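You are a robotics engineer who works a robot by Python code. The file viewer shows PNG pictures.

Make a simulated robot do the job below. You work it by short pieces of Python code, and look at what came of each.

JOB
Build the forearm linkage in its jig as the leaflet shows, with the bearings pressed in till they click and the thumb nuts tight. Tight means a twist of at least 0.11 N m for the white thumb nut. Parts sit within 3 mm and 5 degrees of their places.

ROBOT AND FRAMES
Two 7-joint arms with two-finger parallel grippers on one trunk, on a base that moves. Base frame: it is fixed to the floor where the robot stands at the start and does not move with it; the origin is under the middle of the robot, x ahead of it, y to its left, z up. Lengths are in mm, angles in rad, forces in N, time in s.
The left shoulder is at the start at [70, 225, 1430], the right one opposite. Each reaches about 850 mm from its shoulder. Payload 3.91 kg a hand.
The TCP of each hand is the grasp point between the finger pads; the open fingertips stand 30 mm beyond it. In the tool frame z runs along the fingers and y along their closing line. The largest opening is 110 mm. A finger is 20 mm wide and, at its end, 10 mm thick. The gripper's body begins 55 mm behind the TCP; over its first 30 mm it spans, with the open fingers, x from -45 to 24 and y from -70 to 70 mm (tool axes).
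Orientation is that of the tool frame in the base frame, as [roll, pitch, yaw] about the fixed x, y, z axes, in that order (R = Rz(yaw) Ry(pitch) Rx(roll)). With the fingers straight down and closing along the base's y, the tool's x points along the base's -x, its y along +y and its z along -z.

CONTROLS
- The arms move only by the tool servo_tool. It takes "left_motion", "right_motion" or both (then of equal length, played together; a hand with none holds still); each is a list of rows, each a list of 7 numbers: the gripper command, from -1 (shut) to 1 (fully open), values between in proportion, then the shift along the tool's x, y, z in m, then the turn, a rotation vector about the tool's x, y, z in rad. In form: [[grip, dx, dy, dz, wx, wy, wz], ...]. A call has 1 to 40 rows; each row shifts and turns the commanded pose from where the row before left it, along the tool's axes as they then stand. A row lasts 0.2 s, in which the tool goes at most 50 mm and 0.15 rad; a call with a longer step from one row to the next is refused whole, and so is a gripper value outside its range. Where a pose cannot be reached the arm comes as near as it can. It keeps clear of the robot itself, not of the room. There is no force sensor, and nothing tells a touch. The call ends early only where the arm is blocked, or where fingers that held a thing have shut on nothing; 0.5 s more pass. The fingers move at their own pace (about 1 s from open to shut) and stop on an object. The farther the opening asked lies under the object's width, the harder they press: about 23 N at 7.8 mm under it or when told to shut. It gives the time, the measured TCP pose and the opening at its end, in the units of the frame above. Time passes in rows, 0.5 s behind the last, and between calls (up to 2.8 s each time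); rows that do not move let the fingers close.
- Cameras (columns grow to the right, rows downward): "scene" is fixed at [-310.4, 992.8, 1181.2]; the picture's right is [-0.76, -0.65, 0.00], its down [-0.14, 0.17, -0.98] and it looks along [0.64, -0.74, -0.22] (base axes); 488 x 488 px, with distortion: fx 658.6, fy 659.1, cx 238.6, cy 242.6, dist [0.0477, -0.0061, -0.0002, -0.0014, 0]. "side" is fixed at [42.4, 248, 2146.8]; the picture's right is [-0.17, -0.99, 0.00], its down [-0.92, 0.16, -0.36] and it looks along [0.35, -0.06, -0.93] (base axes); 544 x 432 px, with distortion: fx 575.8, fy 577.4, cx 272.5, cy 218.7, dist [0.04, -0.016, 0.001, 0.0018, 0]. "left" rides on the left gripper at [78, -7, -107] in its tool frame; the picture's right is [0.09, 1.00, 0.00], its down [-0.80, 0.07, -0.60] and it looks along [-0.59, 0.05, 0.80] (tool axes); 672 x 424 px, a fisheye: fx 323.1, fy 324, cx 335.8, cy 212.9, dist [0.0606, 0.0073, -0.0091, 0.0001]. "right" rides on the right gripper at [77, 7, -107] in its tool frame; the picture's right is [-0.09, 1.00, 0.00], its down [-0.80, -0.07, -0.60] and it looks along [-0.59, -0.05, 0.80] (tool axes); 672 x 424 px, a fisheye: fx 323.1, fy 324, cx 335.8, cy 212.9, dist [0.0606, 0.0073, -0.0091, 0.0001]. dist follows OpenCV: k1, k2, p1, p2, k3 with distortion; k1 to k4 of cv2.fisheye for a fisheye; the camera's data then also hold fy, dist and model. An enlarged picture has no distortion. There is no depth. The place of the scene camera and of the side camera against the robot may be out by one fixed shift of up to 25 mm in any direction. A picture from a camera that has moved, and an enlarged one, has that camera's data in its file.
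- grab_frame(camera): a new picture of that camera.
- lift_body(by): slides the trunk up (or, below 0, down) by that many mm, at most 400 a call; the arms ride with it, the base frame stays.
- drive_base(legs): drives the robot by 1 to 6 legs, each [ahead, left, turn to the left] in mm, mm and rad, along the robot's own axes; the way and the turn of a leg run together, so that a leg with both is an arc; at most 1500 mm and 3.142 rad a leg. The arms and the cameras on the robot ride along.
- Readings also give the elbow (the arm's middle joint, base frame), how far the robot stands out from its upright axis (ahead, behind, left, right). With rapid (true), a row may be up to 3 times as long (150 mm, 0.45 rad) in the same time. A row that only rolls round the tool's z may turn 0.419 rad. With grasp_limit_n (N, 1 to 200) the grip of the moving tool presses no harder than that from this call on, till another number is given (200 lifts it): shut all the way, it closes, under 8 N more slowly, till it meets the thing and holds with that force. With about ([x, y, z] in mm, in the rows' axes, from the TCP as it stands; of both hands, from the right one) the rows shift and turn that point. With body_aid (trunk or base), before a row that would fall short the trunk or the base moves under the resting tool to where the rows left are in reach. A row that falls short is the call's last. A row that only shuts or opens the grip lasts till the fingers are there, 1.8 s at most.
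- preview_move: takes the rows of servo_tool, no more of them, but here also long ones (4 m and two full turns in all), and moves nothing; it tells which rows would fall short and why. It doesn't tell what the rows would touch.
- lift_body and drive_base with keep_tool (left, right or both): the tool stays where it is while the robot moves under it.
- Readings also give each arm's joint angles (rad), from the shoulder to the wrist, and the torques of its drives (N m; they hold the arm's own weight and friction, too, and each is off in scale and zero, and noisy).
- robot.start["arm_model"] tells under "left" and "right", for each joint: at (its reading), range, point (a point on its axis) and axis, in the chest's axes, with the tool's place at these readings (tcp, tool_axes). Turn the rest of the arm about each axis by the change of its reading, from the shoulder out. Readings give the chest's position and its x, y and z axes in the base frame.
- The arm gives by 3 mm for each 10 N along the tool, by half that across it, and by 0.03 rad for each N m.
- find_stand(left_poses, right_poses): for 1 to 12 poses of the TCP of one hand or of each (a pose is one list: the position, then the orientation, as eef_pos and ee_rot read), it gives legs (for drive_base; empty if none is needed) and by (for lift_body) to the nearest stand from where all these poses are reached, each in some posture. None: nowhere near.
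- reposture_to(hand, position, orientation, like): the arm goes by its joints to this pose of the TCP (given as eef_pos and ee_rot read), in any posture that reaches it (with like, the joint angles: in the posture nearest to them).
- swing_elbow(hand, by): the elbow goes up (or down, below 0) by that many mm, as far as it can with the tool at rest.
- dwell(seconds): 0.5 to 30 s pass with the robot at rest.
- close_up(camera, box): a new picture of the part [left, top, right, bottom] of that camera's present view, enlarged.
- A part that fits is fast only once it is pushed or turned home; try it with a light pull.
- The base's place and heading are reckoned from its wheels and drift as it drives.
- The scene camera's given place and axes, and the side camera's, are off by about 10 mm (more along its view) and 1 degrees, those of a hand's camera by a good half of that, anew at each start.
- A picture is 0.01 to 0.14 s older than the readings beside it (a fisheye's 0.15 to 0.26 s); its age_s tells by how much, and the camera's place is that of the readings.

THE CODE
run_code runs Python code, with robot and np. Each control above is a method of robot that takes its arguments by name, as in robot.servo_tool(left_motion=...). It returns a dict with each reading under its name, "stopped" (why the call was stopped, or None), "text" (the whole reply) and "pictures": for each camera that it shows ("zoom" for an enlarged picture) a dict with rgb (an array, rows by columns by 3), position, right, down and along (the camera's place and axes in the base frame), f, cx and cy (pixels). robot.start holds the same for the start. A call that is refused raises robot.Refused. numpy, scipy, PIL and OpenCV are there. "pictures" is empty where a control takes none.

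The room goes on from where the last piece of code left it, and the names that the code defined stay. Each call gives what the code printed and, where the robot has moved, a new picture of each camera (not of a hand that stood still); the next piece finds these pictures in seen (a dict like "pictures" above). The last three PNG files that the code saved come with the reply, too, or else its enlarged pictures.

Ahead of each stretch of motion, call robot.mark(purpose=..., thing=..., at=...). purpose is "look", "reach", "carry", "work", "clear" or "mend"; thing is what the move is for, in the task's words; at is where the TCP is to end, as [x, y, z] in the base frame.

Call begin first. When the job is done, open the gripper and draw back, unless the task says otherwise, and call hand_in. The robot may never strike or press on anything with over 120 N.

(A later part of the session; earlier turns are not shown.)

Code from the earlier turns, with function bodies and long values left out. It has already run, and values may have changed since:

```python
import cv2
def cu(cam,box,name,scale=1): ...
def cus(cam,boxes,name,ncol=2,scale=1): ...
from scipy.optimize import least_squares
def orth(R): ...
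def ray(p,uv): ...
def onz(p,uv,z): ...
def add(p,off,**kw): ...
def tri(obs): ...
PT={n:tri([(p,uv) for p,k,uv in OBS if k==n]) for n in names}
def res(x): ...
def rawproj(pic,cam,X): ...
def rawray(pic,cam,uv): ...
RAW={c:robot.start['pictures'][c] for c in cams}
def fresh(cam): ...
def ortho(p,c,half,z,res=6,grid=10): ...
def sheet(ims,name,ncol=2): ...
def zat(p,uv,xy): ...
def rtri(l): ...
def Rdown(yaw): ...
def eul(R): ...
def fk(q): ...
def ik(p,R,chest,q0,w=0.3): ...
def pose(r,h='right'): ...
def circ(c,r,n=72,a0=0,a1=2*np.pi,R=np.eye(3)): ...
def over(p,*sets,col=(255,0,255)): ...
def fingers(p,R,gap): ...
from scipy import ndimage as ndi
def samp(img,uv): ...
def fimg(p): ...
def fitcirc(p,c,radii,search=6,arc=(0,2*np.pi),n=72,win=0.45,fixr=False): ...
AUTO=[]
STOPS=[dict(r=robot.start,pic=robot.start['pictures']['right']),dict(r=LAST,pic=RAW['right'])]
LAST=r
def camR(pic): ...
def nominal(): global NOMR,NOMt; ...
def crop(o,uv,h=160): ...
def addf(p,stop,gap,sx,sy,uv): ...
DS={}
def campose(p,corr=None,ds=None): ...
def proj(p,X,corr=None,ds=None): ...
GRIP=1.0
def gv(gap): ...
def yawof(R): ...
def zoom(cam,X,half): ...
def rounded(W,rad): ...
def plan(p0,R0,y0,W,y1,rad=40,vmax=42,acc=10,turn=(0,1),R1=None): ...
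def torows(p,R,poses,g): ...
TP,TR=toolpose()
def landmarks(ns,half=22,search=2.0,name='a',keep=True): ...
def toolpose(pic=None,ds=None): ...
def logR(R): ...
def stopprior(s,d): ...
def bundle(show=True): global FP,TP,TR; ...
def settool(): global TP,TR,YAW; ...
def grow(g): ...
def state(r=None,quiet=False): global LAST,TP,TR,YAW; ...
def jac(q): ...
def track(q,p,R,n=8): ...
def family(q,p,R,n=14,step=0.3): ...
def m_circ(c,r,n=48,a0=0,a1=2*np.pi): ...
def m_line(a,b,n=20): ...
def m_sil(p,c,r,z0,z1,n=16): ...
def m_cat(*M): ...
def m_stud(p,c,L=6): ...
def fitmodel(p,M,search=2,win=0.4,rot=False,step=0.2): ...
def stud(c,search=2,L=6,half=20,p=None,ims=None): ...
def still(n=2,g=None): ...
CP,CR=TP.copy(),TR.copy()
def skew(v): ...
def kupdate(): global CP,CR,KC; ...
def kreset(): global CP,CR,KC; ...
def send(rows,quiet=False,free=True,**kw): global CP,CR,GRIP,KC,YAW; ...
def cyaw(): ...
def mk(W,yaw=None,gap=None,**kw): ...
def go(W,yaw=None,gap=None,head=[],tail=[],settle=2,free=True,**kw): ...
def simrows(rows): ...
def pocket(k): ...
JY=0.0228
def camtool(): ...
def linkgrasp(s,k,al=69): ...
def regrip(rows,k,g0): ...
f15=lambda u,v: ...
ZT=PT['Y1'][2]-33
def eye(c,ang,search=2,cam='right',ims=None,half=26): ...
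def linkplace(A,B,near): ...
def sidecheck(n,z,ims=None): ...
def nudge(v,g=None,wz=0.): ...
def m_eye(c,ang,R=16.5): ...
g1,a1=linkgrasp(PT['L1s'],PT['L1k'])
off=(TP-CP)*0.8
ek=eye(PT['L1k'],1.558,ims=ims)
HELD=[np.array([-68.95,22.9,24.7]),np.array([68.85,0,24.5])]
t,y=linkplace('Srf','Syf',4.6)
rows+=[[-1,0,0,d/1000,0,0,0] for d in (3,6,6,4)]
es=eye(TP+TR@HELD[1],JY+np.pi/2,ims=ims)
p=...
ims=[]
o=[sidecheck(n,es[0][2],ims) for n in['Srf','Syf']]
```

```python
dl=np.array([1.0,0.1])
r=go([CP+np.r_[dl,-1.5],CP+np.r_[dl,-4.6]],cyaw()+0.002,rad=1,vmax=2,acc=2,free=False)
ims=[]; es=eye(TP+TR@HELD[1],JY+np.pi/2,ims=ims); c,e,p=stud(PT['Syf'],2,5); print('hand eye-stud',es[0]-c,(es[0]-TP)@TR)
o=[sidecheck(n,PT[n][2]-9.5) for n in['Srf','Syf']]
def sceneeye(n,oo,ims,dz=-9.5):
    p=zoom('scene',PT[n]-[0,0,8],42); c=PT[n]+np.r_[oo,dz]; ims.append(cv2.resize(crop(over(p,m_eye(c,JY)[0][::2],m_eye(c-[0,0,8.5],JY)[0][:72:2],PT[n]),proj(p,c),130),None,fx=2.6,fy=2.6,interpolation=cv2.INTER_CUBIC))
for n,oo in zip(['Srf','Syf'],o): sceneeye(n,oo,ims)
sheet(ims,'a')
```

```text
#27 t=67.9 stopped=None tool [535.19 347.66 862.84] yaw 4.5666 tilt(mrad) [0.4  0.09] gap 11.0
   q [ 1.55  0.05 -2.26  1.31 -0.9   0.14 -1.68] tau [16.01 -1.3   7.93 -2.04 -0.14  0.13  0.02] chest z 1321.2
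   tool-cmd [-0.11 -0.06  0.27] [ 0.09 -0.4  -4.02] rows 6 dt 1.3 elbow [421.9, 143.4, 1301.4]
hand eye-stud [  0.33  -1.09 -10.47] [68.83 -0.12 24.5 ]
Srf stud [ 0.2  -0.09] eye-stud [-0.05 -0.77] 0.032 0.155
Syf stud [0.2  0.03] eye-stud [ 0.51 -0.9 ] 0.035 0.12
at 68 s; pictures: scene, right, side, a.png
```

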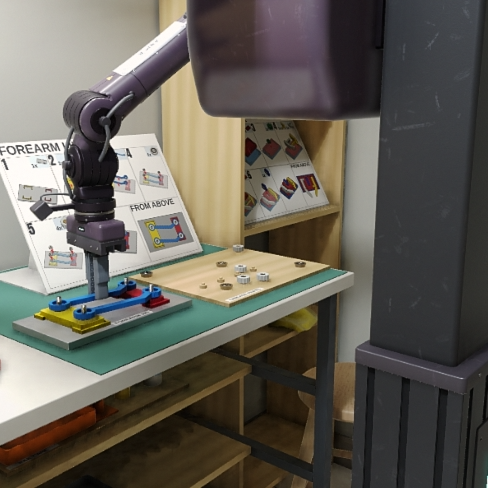

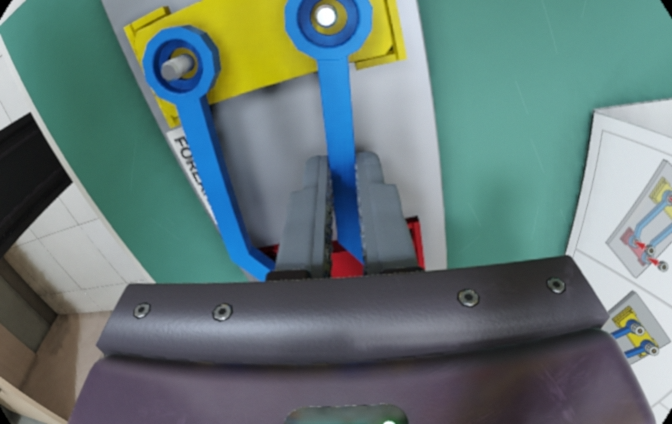

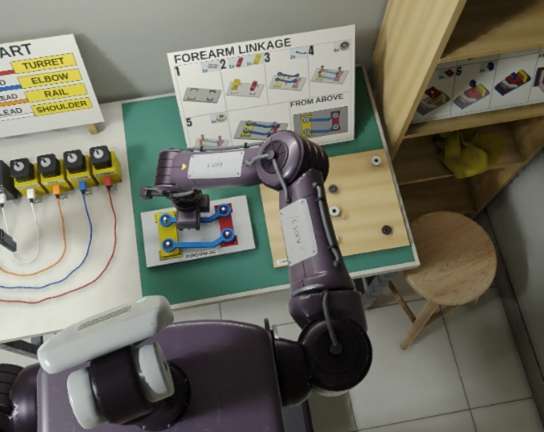

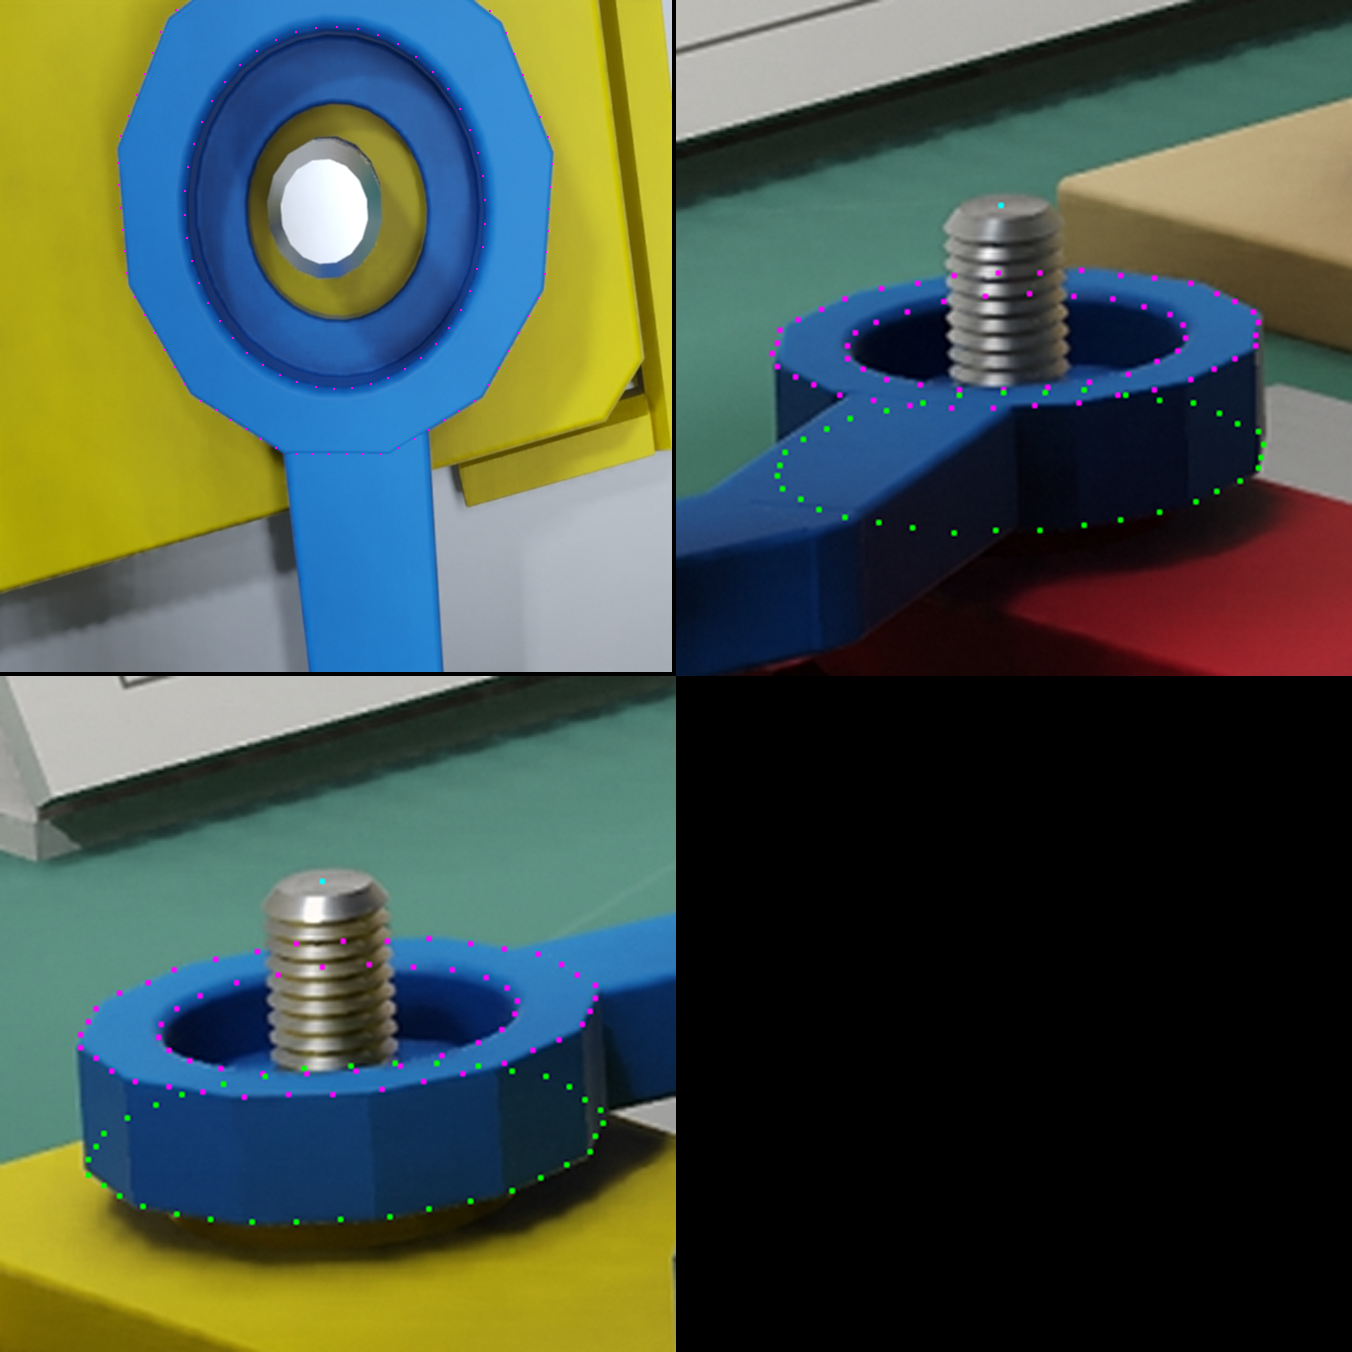

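```python
r=send(nudge([-0.15,0.8,-0.1])+still(2),free=False,grasp_limit_n=6)
o=[sidecheck(n,PT[n][2]-9.5) for n in['Srf','Syf']]
if np.abs(o).max()<0.55:
    robot.mark(purpose='clear',thing='second blue link',at=list(CP))
    r=send(grow(gv(34)),free=True)
    o=[sidecheck(n,PT[n][2]-9.5) for n in['Srf','Syf']]
o=[sidecheck(n,PT[n][2]-9.5) for n in['Srn','Syn']]
es=eye(PT['Syn']-[0,0,9.5],JY); c,e,p=stud(PT['Syn'],2,5); print('hand near eye-stud',es[0]-c)
sheet([zoom('side',[515,345,835],110)],'a')
```

```text
#28 t=68.7 stopped=None tool [535.54 348.01 862.84] yaw 4.5666 tilt(mrad) [0.47 0.06] gap 11.3
   q [ 1.55  0.05 -2.26  1.31 -0.9   0.14 -1.68] tau [15.84 -0.38  7.8  -1.07 -0.18  0.1   0.08] chest z 1321.2
   tool-cmd [ 0.4  -0.51  0.37] [ 0.06 -0.47 -3.92] rows 3 dt 0.8 elbow [421.9, 143.4, 1301.4]
Srf stud [ 0.16 -0.09] eye-stud [ 0.61 -0.37] 0.032 0.202
Syf stud [0.19 0.05] eye-stud [ 0.92 -0.48] 0.033 0.122
Srn stud [-0.05 -0.14] eye-stud [-0.9  0.3] 0.04 0.138
Syn stud [0.11 0.05] eye-stud [-0.83  0.08] 0.037 0.141
hand near eye-stud [-0.72  0.12 -9.5 ]
at 69 s; pictures: scene, side, a.png
```

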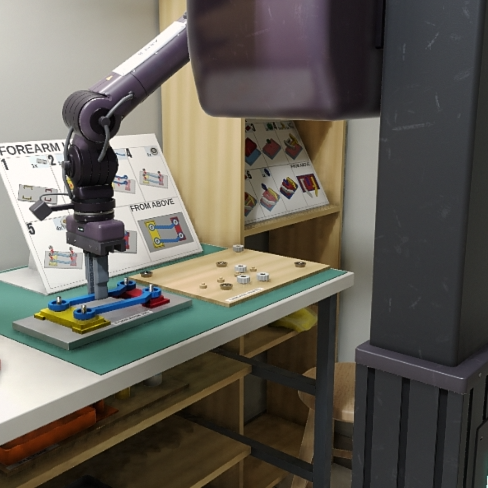

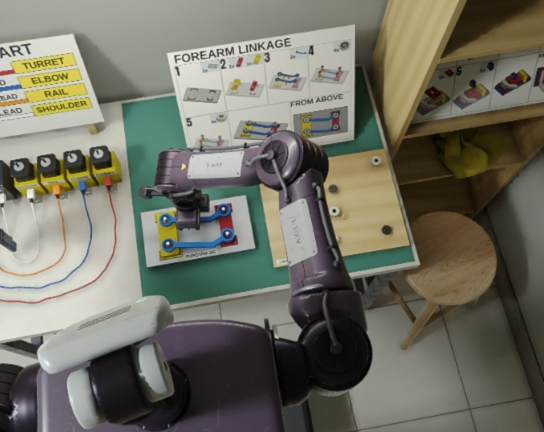

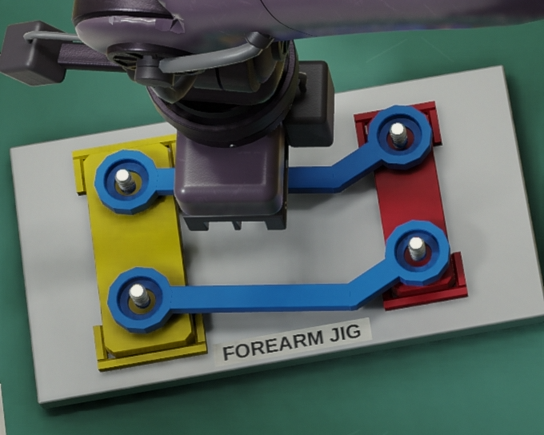

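```python
es=eye(TP+TR@HELD[1],JY+np.pi/2); c,e,p=stud(PT['Syf'],2,5); print('hand eye-stud',es[0]-c,(es[0]-TP)@TR)
r=send(nudge([-0.7,0.45,0])+still(2),free=False)
es=eye(TP+TR@HELD[1],JY+np.pi/2); c,e,p=stud(PT['Syf'],2,5); print('hand eye-stud',es[0]-c,(es[0]-TP)@TR)
o=[sidecheck(n,PT[n][2]-9.5) for n in['Srf','Syf']]
if np.abs(o).max()<0.7:
    robot.mark(purpose='clear',thing='second blue link',at=list(CP))
    r=send(grow(gv(36)),free=True)
    o=[sidecheck(n,PT[n][2]-9.5) for n in['Srf','Syf']]
sheet([zoom('side',[515,345,835],110),zoom('scene',PT['B1'],30)],'a')
```

```text
hand eye-stud [  1.02  -0.46 -10.47] [68.83 -0.12 24.5 ]
#29 t=69.4 stopped=None tool [534.96 348.52 862.74] yaw 4.5655 tilt(mrad) [-0.3  -0.96] gap 11.3
   q [ 1.55  0.05 -2.26  1.31 -0.9   0.14 -1.67] tau [15.52 -1.38  8.03 -1.53 -0.18  0.2   0.02] chest z 1321.2
   tool-cmd [ 0.51 -0.45  0.26] [-0.96  0.29 -5.11] rows 3 dt 0.7 elbow [421.9, 143.4, 1301.4]
hand eye-stud [  0.24  -0.19 -10.65] [68.82 -0.09 24.5 ]
Srf stud [ 0.19 -0.07] eye-stud [-0.36 -0.07] 0.03 0.162
Syf stud [0.2  0.06] eye-stud [ 0.1  -0.19] 0.031 0.14
#30 t=70.2 stopped=None tool [533.67 349.1  861.5 ] yaw 4.5663 tilt(mrad) [-2.45 -2.07] gap 35.6
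   q [ 1.55  0.04 -2.26  1.3  -0.9   0.14 -1.67] tau [17.45 -0.59  8.72 -1.81 -0.19 -0.01  0.05] chest z 1321.1
   tool-cmd [-0.77  0.13 -0.97] [-2.07  2.45 -4.28] rows 1 dt 0.8 elbow [421.0, 145.7, 1303.2]
Srf stud [ 0.18 -0.08] eye-stud [-0.6   0.47] 0.031 0.16
Syf stud [0.19 0.06] eye-stud [-0.06  0.36] 0.035 0.14
at 70 s; pictures: scene, right, side, a.png
```

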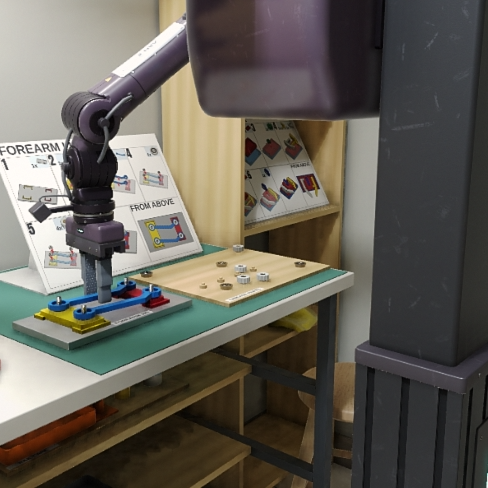

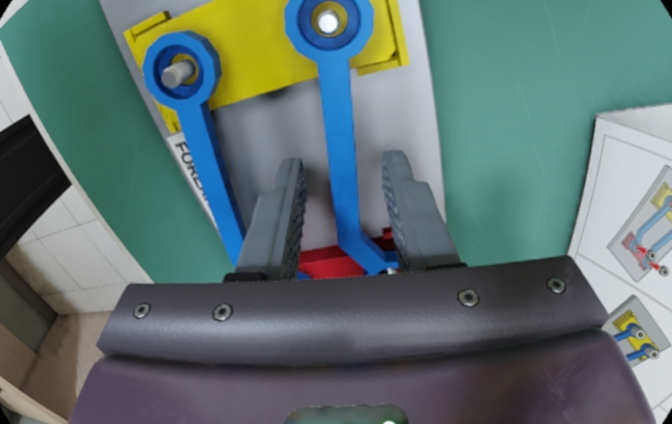

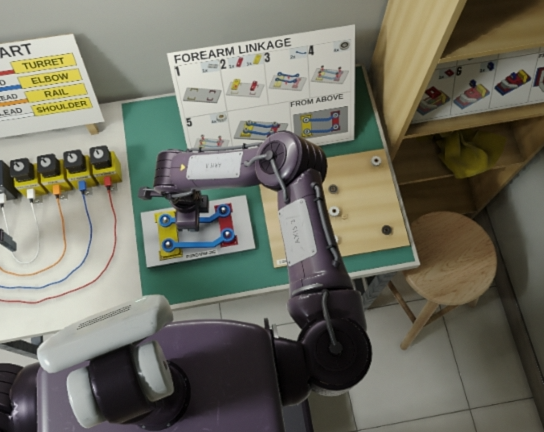

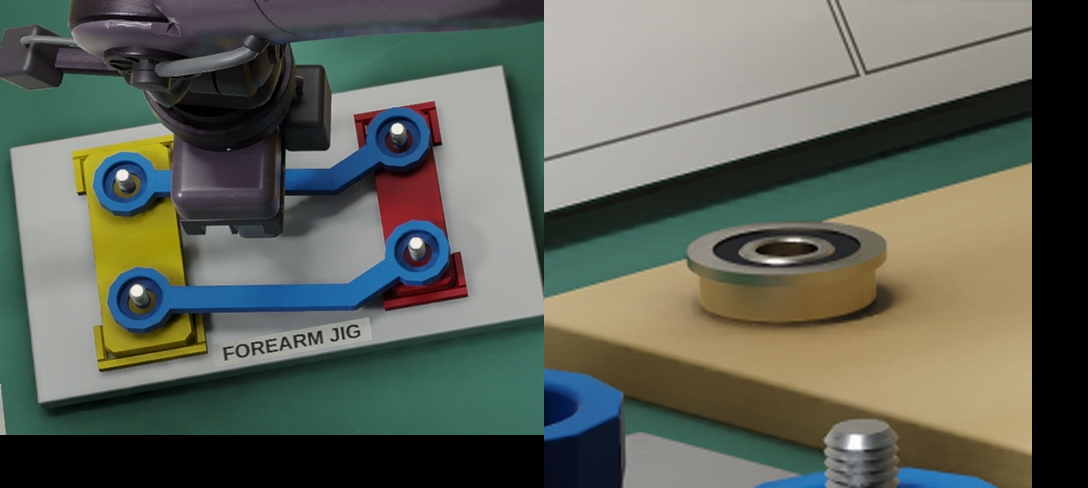

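```python
YB=2.45
def reach(n,yaw,zh,gap=36,thing='',zs=897,k=0,zg=None,up=22):
    c=PT[n]; robot.mark(purpose='reach',thing=thing,at=[c[0],c[1],zh-15 if zg is None else zg])
    rows=regrip(mk([[CP[0],CP[1],max(zs,CP[2]+up+6)],[c[0],c[1],zs-5],[c[0],c[1],zh]],yaw,gap,rad=[(16,45),(24,45)],turn=(0.1,0.95),vmax=44,acc=11),k,GRIP); simrows(rows)
    return send(rows+still(2,gv(gap)),grasp_limit_n=200)
def locate(obs,quiet=False):
    """obs: (picture, 3D point, pixel); refine this stop's pose"""
    s=len(STOPS)-1
    f=lambda d:np.concatenate([stopprior(s,d)]+[(proj(p,X,None,d)-uv)/(p['f']/1600) for p,X,uv in obs])
    q=least_squares(f,DS[('right',s)],x_scale=[1,1,1,.002,.002,.002],loss='soft_l1'); DS[('right',s)]=q.x
    if not quiet: print('res',q.fun[12:])
    settool()
def fix(ns,name=None,search=3):
    n0=len(AUTO); out=landmarks(ns,name=name,search=search); locate([(p,PT[n],uv) for p,n,uv in AUTO[n0:]]); return out
r=reach('B1',YB,858,thing='first bearing')
_=fix(['B1','B3','Srf','Srn'],'a')
z1=zoom('scene',PT['B1']+[0,0,8],42); sheet([over(z1,fingers(TP,TR,LAST['right_finger_gap']),PT['B1'])],'b')
```

```text
sim end [ 1.35  0.4  -1.94  0.94 -1.09  0.1  -0.28] margin [1.36 0.44 0.31 0.9  0.34 1.85 1.32]
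#31 t=75.1 stopped=None tool [630.55 154.9  859.3 ] yaw 2.4513 tilt(mrad) [ 1.18 -0.79] gap 35.6
   q [ 1.36  0.41 -1.93  0.96 -1.09  0.08 -0.28] tau [18.51 -0.46  8.23 -1.1  -0.2   0.03 -0.03] chest z 1318.7
   tool-cmd [-0.07 -0.6   1.3 ] [-0.79 -1.18  1.33] rows 24 dt 4.9 elbow [396.2, 40.8, 1254.6]
B1 [0.4  0.44 0.  ] [5.57 9.13] 0.006
B3 [-2.94 -3.17  0.  ] [5.77 9.14] 0.197
Srf [-2.18  2.16  0.  ] [2.85] 0.193
Srn [ 2.95 -1.9   0.  ] [2.85] 0.171
res [ 0.27 -0.11]
tool [630.16 154.5  859.28] yaw 2.4515 tilt [ 1.1  -0.96] tool-cmd [-0.44 -0.86  0.94] [-0.75 -0.8   1.49]
at 75 s; pictures: scene, right, side, a.png, b.png
```

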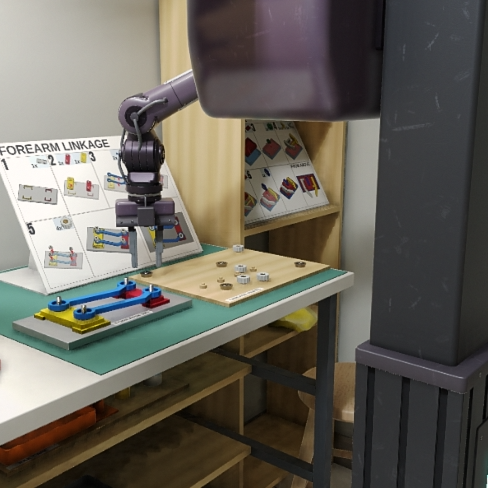

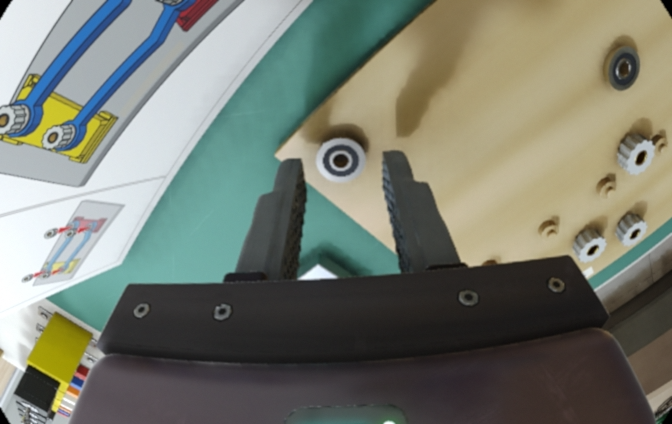

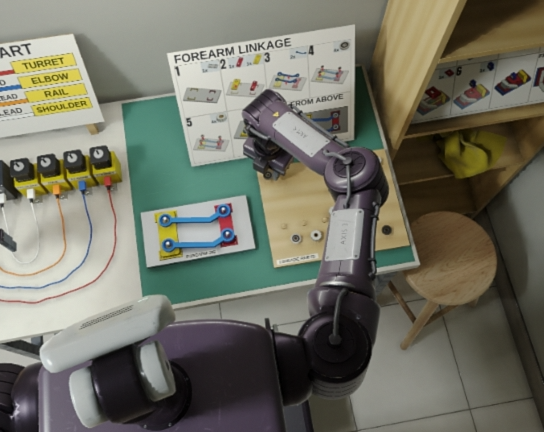

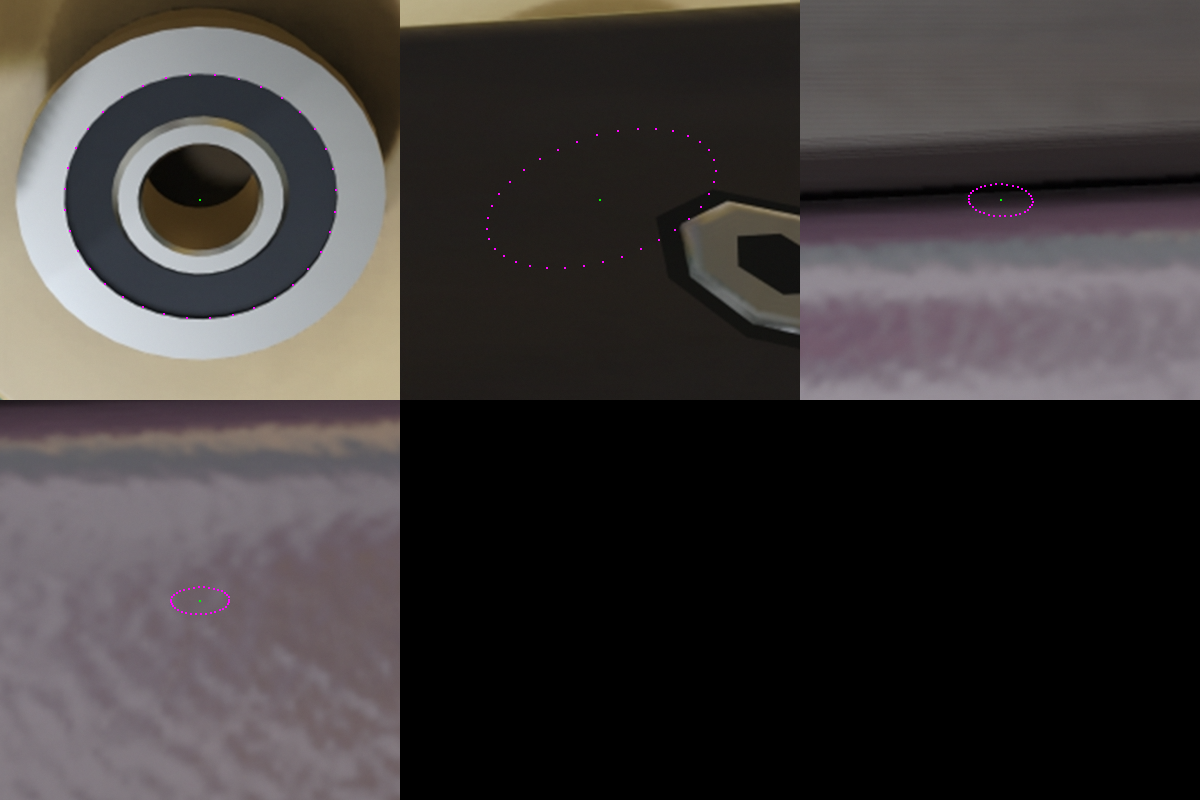

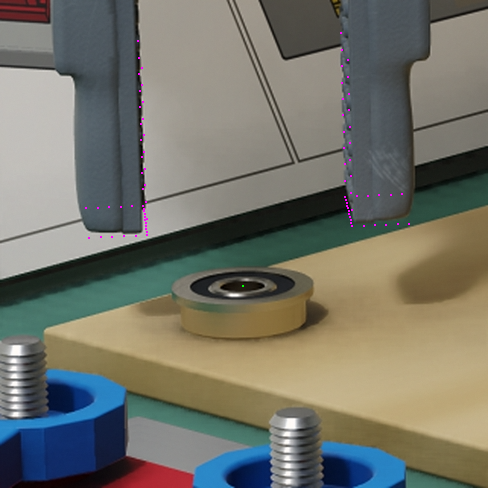

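```python
def visible(X,m=12):
    u,v=rawproj(RAW['right'],'right',X)[0]
    if not(m<u<672-m and m<v<283-(u-125)*0.06-m): return False
    ct=camtool(); q=(np.asarray(X)-TP)@TR; g=LAST['right_finger_gap']/2
    for s in np.linspace(0.3,1,80):
        w=ct+(q-ct)*s
        if abs(w[0])<16 and w[2]<33 and g-5<abs(w[1])<g+(18 if w[2]>0 else 22): return False
    return True
ALIVE=['B1','B2','B3','B4','N1','N2','N3','N4','Srf','Srn','Syf','Syn']
def fixall(name=None,skip=[]): return fix([n for n in ALIVE if n not in skip and visible(PT[n]) and np.linalg.norm(PT[n]-TP)<260],name)
AUTO[:]=[a for a in AUTO if a[0].get('stop')!=31]
_=fixall()
def bearing3d(c,ims=None,search=2):
    """top centre of a bearing from the hand camera, depth from its size"""
    p=zoom('right',c,20); c,rr,e=fitcirc(p,c,[5.6,9.15],search=search); t,_=campose(p); c3=t+(c-t)*9.16/rr[1]
    if ims is not None: ims.append(over(p,circ(c,rr[1],36)))
    return c3,c,e
off=(TP-CP)*0.8
r=go([PT['B1']+[0,0,26]-off],YB,tail=grow(-1),vmax=10,acc=5,free=False)
ALIVE.remove('B1'); _=fixall()
ims=[];c3,c,e=bearing3d(PT['B1'],ims); print((c3-TP)@TR,(c-TP)@TR,e); HB=(c-TP)@TR
z1=zoom('scene',PT['B1']+[0,0,8],42); sheet(ims+[over(z1,fingers(TP,TR,LAST['right_finger_gap']),PT['B1'])],'b')
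```

```text
B1 [0.01 0.03 0.  ] [5.58 9.13] 0.003
B2 [0.26 0.58 0.  ] [5.55 9.15] 0.019
N2 [0.82 0.71 0.  ] [5.61] 0.032
N4 [1.33 0.52 0.  ] [5.55] 0.041
res [ 0.41 -0.42 -0.96 -0.45  1.31  0.29 -0.13  1.02]
tool [630.4  154.34 859.86] yaw 2.4514 tilt [ 0.31 -1.22] tool-cmd [-0.2  -1.02  1.52] [-1.01 -0.01  1.41]
#32 t=76.9 stopped=None tool [631.23 155.86 841.21] yaw 2.4424 tilt(mrad) [-0.02 -3.33] gap 23.9
   q [ 1.32  0.37 -1.94  0.89 -1.07  0.09 -0.29] tau [19.31 -0.39  7.93 -1.64 -0.12  0.05  0.01] chest z 1318.7
   tool-cmd [ 0.46 -0.45 -0.18] [-3.33  0.01 -7.65] rows 5 dt 1.8 elbow [397.1, 55.1, 1244.4]
B2 [-0.08 -0.07  0.  ] [5.57 9.18] 0.024
res [-0.   -0.01]
tool [631.31 155.91 841.21] yaw 2.4422 tilt [ 0.36 -3.38] tool-cmd [ 0.54 -0.4  -0.18] [-3.38 -0.38 -7.78]
[-0.43 -0.07 24.32] [-0.6  -0.07 24.6 ] 0.0021991866343498145
at 77 s; pictures: scene, right, side, b.png
```

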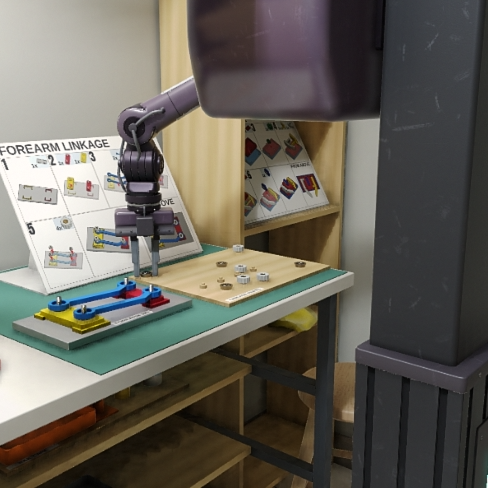

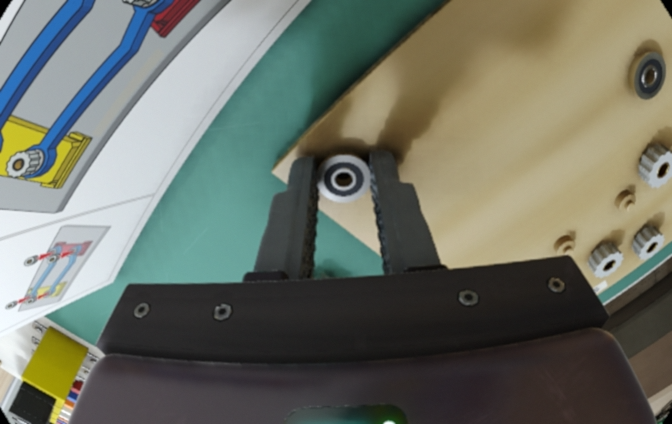

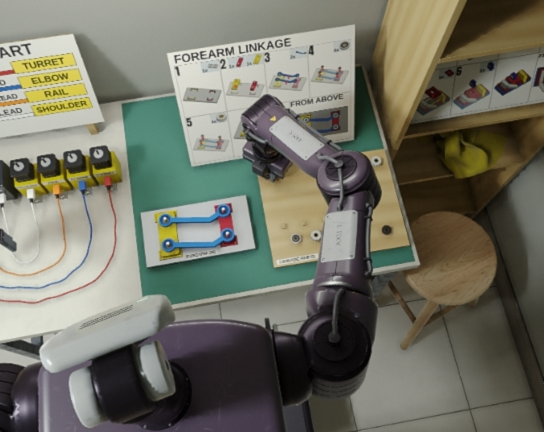

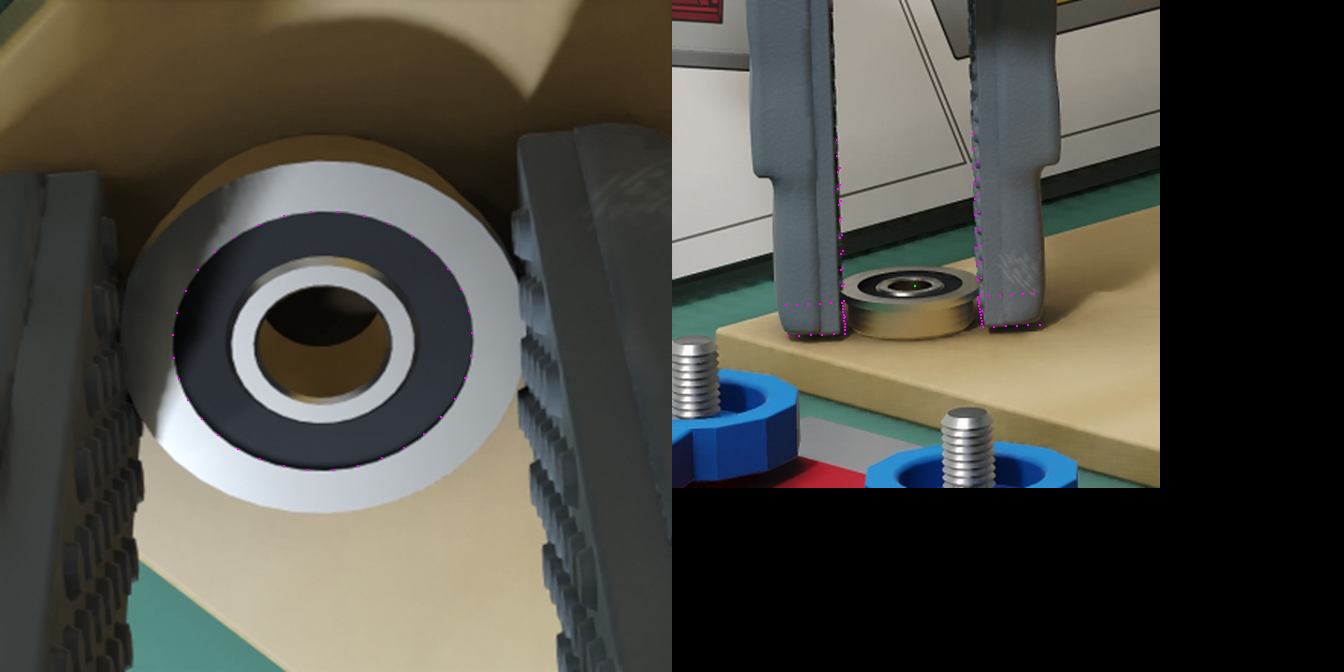

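```python
HB=np.array([-0.5,-0.07,24.45])
def carry(n,yaw,h,zb,thing,clear=2.2,zs=897,zend=None):
    t=PT[n]+[0,0,clear+zb]-Rdown(yaw)@h
    robot.mark(purpose='carry',thing=thing,at=[t[0],t[1],t[2]-12 if zend is None else zend])
    rows=mk([[CP[0],CP[1],zs],[t[0],t[1],zs],t],yaw,rad=[(42,50),(zs-t[2]-2,35)],turn=(0.1,0.95),vmax=42,acc=9); simrows(rows)
    return send(rows+still(2))
EO={n:sidecheck(n,PT[n][2]-9.5) for n in['Srf','Syf','Srn','Syn']}
r=carry('Srf',YB,HB,7,'first bearing')
def fitimg(p,P,T,search=8,win=2.0):
    """image shift of a model: 3D points P with 3D tangents T"""
    img=fimg(p); uv=proj(p,P); t=proj(p,P+0.05*T)-uv; t/=np.linalg.norm(t,axis=1)[:,None]; N=np.stack([-t[:,1],t[:,0]],1)
    g=np.arange(-search,search+.01,.5); D=np.stack(np.meshgrid(g,g),-1).reshape(-1,2)
    d=D[np.argmax(np.sqrt(np.linalg.norm(samp(img,uv+D[:,None]+N)-samp(img,uv+D[:,None]-N),axis=-1)).mean(1))].copy()
    for it in range(2):
        s=np.linspace(-win,win,33); V=samp(img,(uv+d)[:,None]+s[None,:,None]*N[:,None]); e=s[np.linalg.norm(ndi.gaussian_filter1d(V,3,axis=1,order=1,mode='nearest'),axis=-1).argmax(1)]
        q=least_squares(lambda x:N@x-e,np.zeros(2),loss='cauchy',f_scale=0.4); d+=q.x
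    return d,np.median(np.abs(q.fun)),uv+d
def tc(M): return M[0],np.cross([0,0,1],M[1])
def ts(M): return M[0],np.tile([0,0,1.],(len(M[0]),1))
def front(p,c,r,n=24):
    t,_=campose(p); a=np.arctan2(t[1]-c[1],t[0]-c[0]); return tc(m_circ(c,r,n,a-1.3,a+1.3))
def s_bearing(p,c,body=True):
    c=np.array(c,float); M=[tc(m_circ(c,9.15)),tc(m_circ(c,5.6,32)),tc(m_circ(c,12.5))]
    if body: M+=[ts(m_sil(p,c,11,c[2]-2.5,c[2]-6.3,10)),front(p,c-[0,0,7],10.9)]
    return m_cat(*M)
def show(p,uvs,c,h=130,k=2.6):
    u,v=np.asarray(c).astype(int); u=max(u,h); v=max(v,h); o=cv2.resize(p['rgb'][v-h:v+h,u-h:u+h],None,fx=k,fy=k,interpolation=cv2.INTER_CUBIC)
    for a,b in uvs: cv2.circle(o,(int((a-u+h+.5)*k),int((b-v+h+.5)*k)),1,(255,0,255),-1)
    return o
ims=[];c3,c,e=bearing3d(TP+TR@HB,ims); print((c3-TP)@TR,(c-TP)@TR,e)
ps=zoom('scene',PT['Srf'],42); d,e,uv=fitimg(ps,*s_bearing(ps,TP+TR@HB)); print(d,e); ims.append(show(ps,uv[::2],proj(ps,PT['Srf'])))
ph=zoom('right',PT['Srf']-[0,0,10],26); ims.append(over(ph,m_eye(PT['Srf']+np.r_[EO['Srf'],-9.5],JY)[0],circ(PT['Srf']-[0,0,18],3.95,24)))
ims.append(zoom('side',PT['Srf'],50)); sheet(ims,'a')
```

```text
Srf stud [ 0.15 -0.07] eye-stud [-0.55  0.5 ] 0.026 0.137
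Syf stud [0.18 0.07] eye-stud [-0.03  0.33] 0.036 0.127
Srn stud [-0.07 -0.12] eye-stud [-0.8   0.27] 0.028 0.134
Syn stud [0.09 0.06] eye-stud [-0.83  0.12] 0.027 0.161
sim end [ 1.36  0.37 -1.84  1.35 -1.19 -0.12  0.11] margin [1.55 0.77 0.63 0.86 0.25 1.89 2.71]
#33 t=79.4 stopped=None tool [549.11 275.66 883.3 ] yaw 2.4428 tilt(mrad) [-1.07 -3.03] gap 23.9
   q [ 1.37  0.37 -1.85  1.35 -1.19 -0.12  0.12] tau [17.16 -0.48  9.78  0.73 -0.12 -0.03  0.04] chest z 1320.9
   tool-cmd [ 1.61 -0.29  0.81] [-3.03  1.06 -7.18] rows 12 dt 2.5 elbow [399.4, 53.3, 1256.2]
[-0.48 -0.05 24.4 ] [-0.51 -0.05 24.45] 0.0017131200968587557
[ 1.   -2.58] 0.2502556881878225
at 79 s; pictures: scene, right, side, a.png
```

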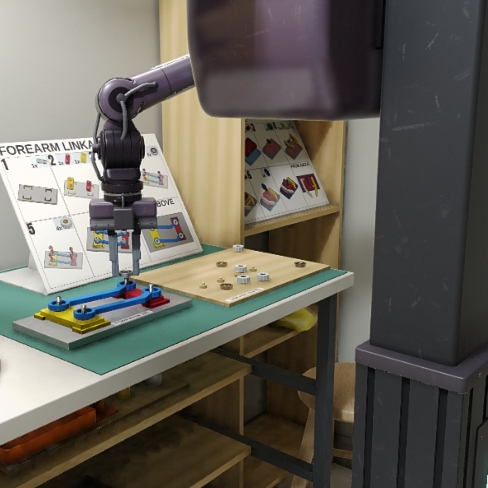

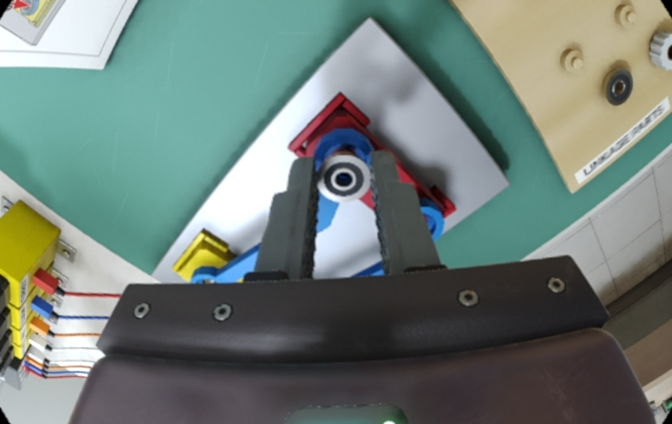

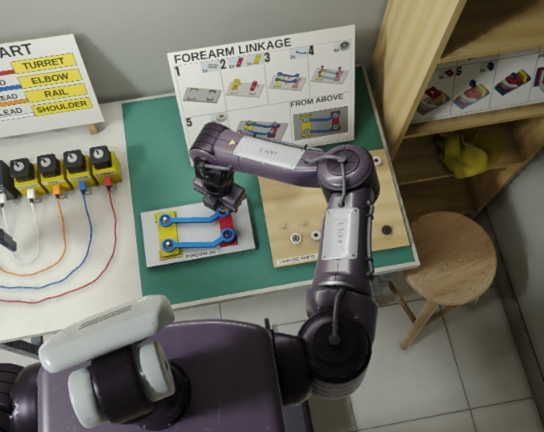

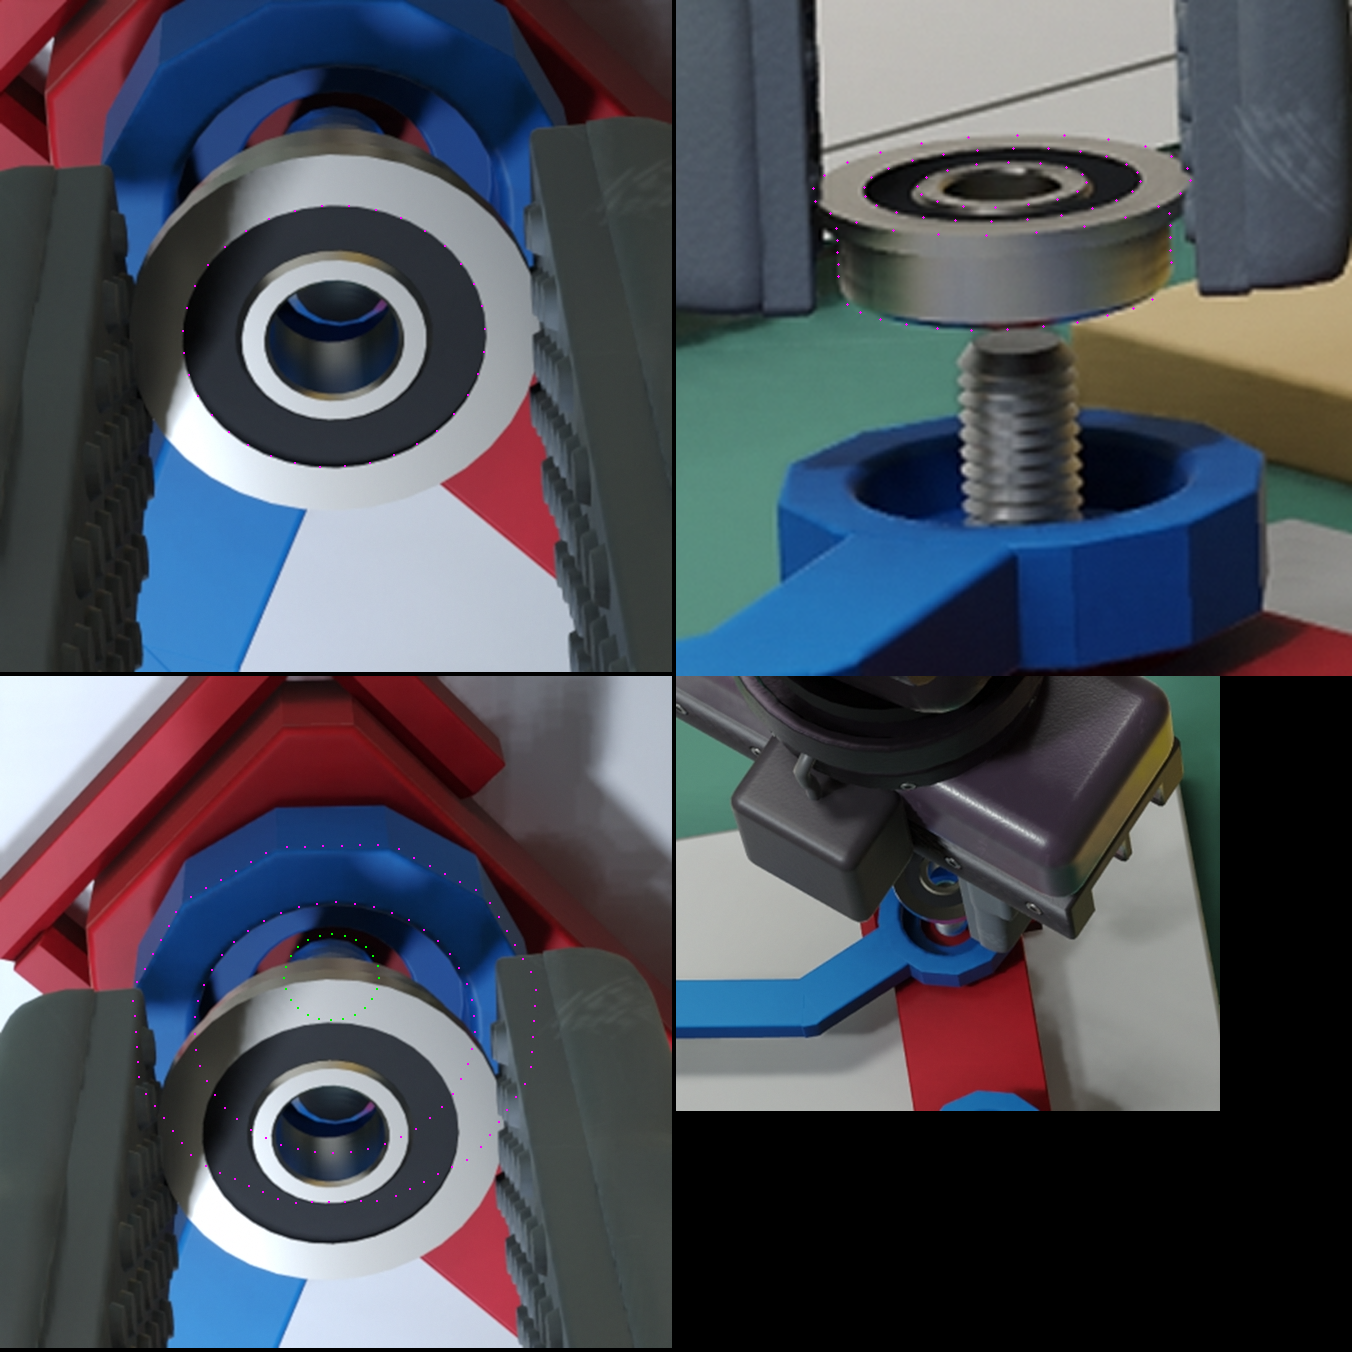

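```python
def s_stud(p,c,L=7):
    c=np.array(c,float); return m_cat(tc(m_circ(c,3.0,24)),front(p,c-[0,0,1],3.9,16),ts(m_sil(p,c,3.75,c[2]-1.2,c[2]-L,24)))
def camang(p,c):
    t,_=campose(p); return np.arctan2(t[1]-c[1],t[0]-c[0])
def align(n,h,smodel,bore=True,useeye=True,extra=[]):
    s=len(STOPS)-1; S=PT[n]; ims=[]; obs=[]
    ps=zoom('scene',S,42); d0,e0,uv0=fitimg(ps,*s_stud(ps,S),search=3); d,e,uv=fitimg(ps,*smodel(ps,TP+TR@h),search=10); print('scene stud',d0,round(e0,2),'part',d,round(e,2))
    tgt=proj(ps,TP+TR@h)+d-d0; ims.append(show(ps,np.r_[uv,uv0][::2],proj(ps,S)))
    def solve():
        def f(x):
            tp,tR=toolpose(STOPS[s]['pic'],x)
            return np.concatenate([stopprior(s,x),(proj(ps,tp+tR@h)-tgt)/0.6]+[(proj(p,X,None,x)-u)/(w*p['f']/1600) for p,X,u,w in obs])
        q=least_squares(f,DS[('right',s)],x_scale=[1,1,1,.002,.002,.002],loss='soft_l1'); DS[('right',s)]=q.x; return q
    solve(); ph=zoom('right',S-[0,0,8],24); a=camang(ph,S); sets=[]
    if useeye:
        E=S+np.r_[EO[n],-9.5]; P,N=m_eye(E,JY); k=(N[:,:2]@[np.cos(a),np.sin(a)])>0.45; dd,e,P=fitmodel(ph,(P[k],N[k]),2.5); print('eye',dd,round(e,3)); obs.append((ph,E,proj(ph,E+dd),2.)); sets.append(P); solve()
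    for M,X in extra:
        dd,e,P=fitmodel(ph,M(ph),2.0); print('extra',dd,round(e,3)); obs.append((ph,X,proj(ph,X+dd),1.5)); sets.append(P); solve()
    if bore:
        dd,e,P=fitmodel(ph,m_cat(m_circ(S,3.0,20,a+np.pi-.9,a+np.pi+.9),m_circ(S-[0,0,.95],3.95,20,a+np.pi-.7,a+np.pi+.7)),0.6,step=0.1,win=0.2); print('bore',dd,round(e,3)); sets.append(P)
        if e<0.06: obs.append((ph,S,proj(ph,S+dd),1.))
    q=solve(); print('res',q.fun[12:]); settool(); ims.append(over(ph,*sets)); sheet(ims,'a')
    o=TP+TR@h-S; print('offset',o); return o
HB=np.array([-0.49,-0.05,24.42])
o=align('Srf',HB,s_bearing)
_=landmarks(['B3'],name=None,keep=False)
```

```text
scene stud [-0.86  0.66] 1.08 part [ 0.89 -2.39] 0.24
eye [-2.45  2.43  0.  ] 0.239
bore [ 0.42 -0.96  0.  ] 0.043
res [ -1.24   0.31   0.78 -13.29  -3.26   0.33]
tool [549.38 275.19 883.66] yaw 2.4428 tilt [-1.14 -3.25] tool-cmd [ 1.49 -0.7   0.99] [-3.1   0.96 -6.78]
offset [ 1.85 -0.86 10.41]
B3 [-0.17  0.24  0.  ] [5.57 9.19] 0.023
at 79 s; pictures: a.png
```

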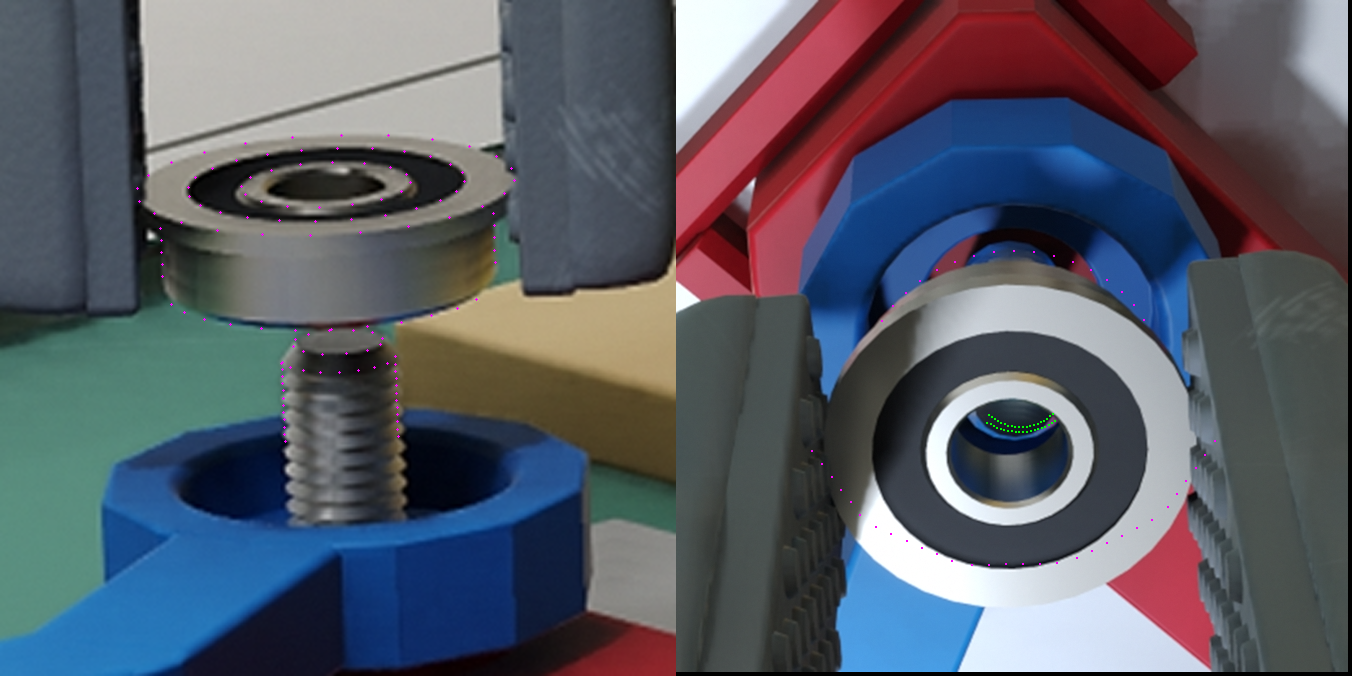

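```python
def m_eyenear(p,E):
    a=camang(p,E); P,N=m_cat(m_eye(E,JY,16.4),[x[:72] for x in m_eye(E-[0,0,8.5],JY,16.45)]); v=(P-E)[:,:2]; k=(v@[np.cos(a),np.sin(a)])>0.45*np.linalg.norm(v,axis=1); return P[k],N[k]
def align(n,h,smodel,bore=True,useeye=True,extra=[],lm=True):
    s=len(STOPS)-1; S=PT[n]; ims=[]; obs=[]
    ps=zoom('scene',S,42); d0,e0,uv0=fitimg(ps,*s_stud(ps,S),search=3); d,e,uv=fitimg(ps,*smodel(ps,TP+TR@h),search=10); print('scene stud',d0,round(e0,2),'part',d,round(e,2))
    tgt=proj(ps,TP+TR@h)+d; ims.append(show(ps,np.r_[uv,uv0-d0][::2],proj(ps,S)))
    def solve():
        def f(x):
            tp,tR=toolpose(STOPS[s]['pic'],x)
            return np.concatenate([stopprior(s,x),(proj(ps,tp+tR@h)-tgt)/[1.2,0.7]]+[(proj(p,X,None,x)-u)/(w*p['f']/1600) for p,X,u,w in obs])
        q=least_squares(f,DS[('right',s)],x_scale=[1,1,1,.002,.002,.002],loss='soft_l1'); DS[('right',s)]=q.x; return q
    solve(); ph=zoom('right',S-[0,0,8],24); a=camang(ph,S); sets=[]
    if useeye:
        E=S+np.r_[EO[n],-9.5]; dd,e,P=fitmodel(ph,m_eyenear(ph,E),2.0); print('eye',dd,round(e,3)); obs.append((ph,E,proj(ph,E+dd),2.)); sets.append(P); solve()
    for M,X in extra:
        dd,e,P=fitmodel(ph,M(ph),2.0); print('extra',dd,round(e,3)); obs.append((ph,X,proj(ph,X+dd),1.5)); sets.append(P); solve()
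    q=solve(); print('res',q.fun[12:]); settool(); ims.append(over(ph,*sets))
    pb=zoom('right',S+[0,0,3],11); pb['rgb']=(255*(pb['rgb']/255.)**0.6).astype(np.uint8); ims.append(over(pb,circ(S,3,24),circ(S-[0,0,.95],3.95,24),circ(S-[0,0,18],3.95,24)))
    sheet(ims,'a')
    o=TP+TR@h-S; print('offset',o)
    if lm: landmarks([k for k in ALIVE if k!=n and visible(PT[k]) and np.linalg.norm(PT[k]-TP)<240],name=None,keep=False)
    return o
o=align('Srf',HB,s_bearing)
```

```text
scene stud [-0.84  0.67] 1.07 part [-0.1   0.48] 0.25
eye [-0.08  0.15  0.  ] 0.03
res [-0.03  0.27  0.16 -0.18]
tool [549.2  275.38 883.62] yaw 2.4428 tilt [-1.22 -3.21] tool-cmd [ 1.31 -0.51  0.95] [-3.06  1.04 -6.82]
offset [ 1.67 -0.67 10.36]
B3 [-0.33  0.46  0.  ] [5.57 9.19] 0.024
at 79 s; pictures: a.png
```

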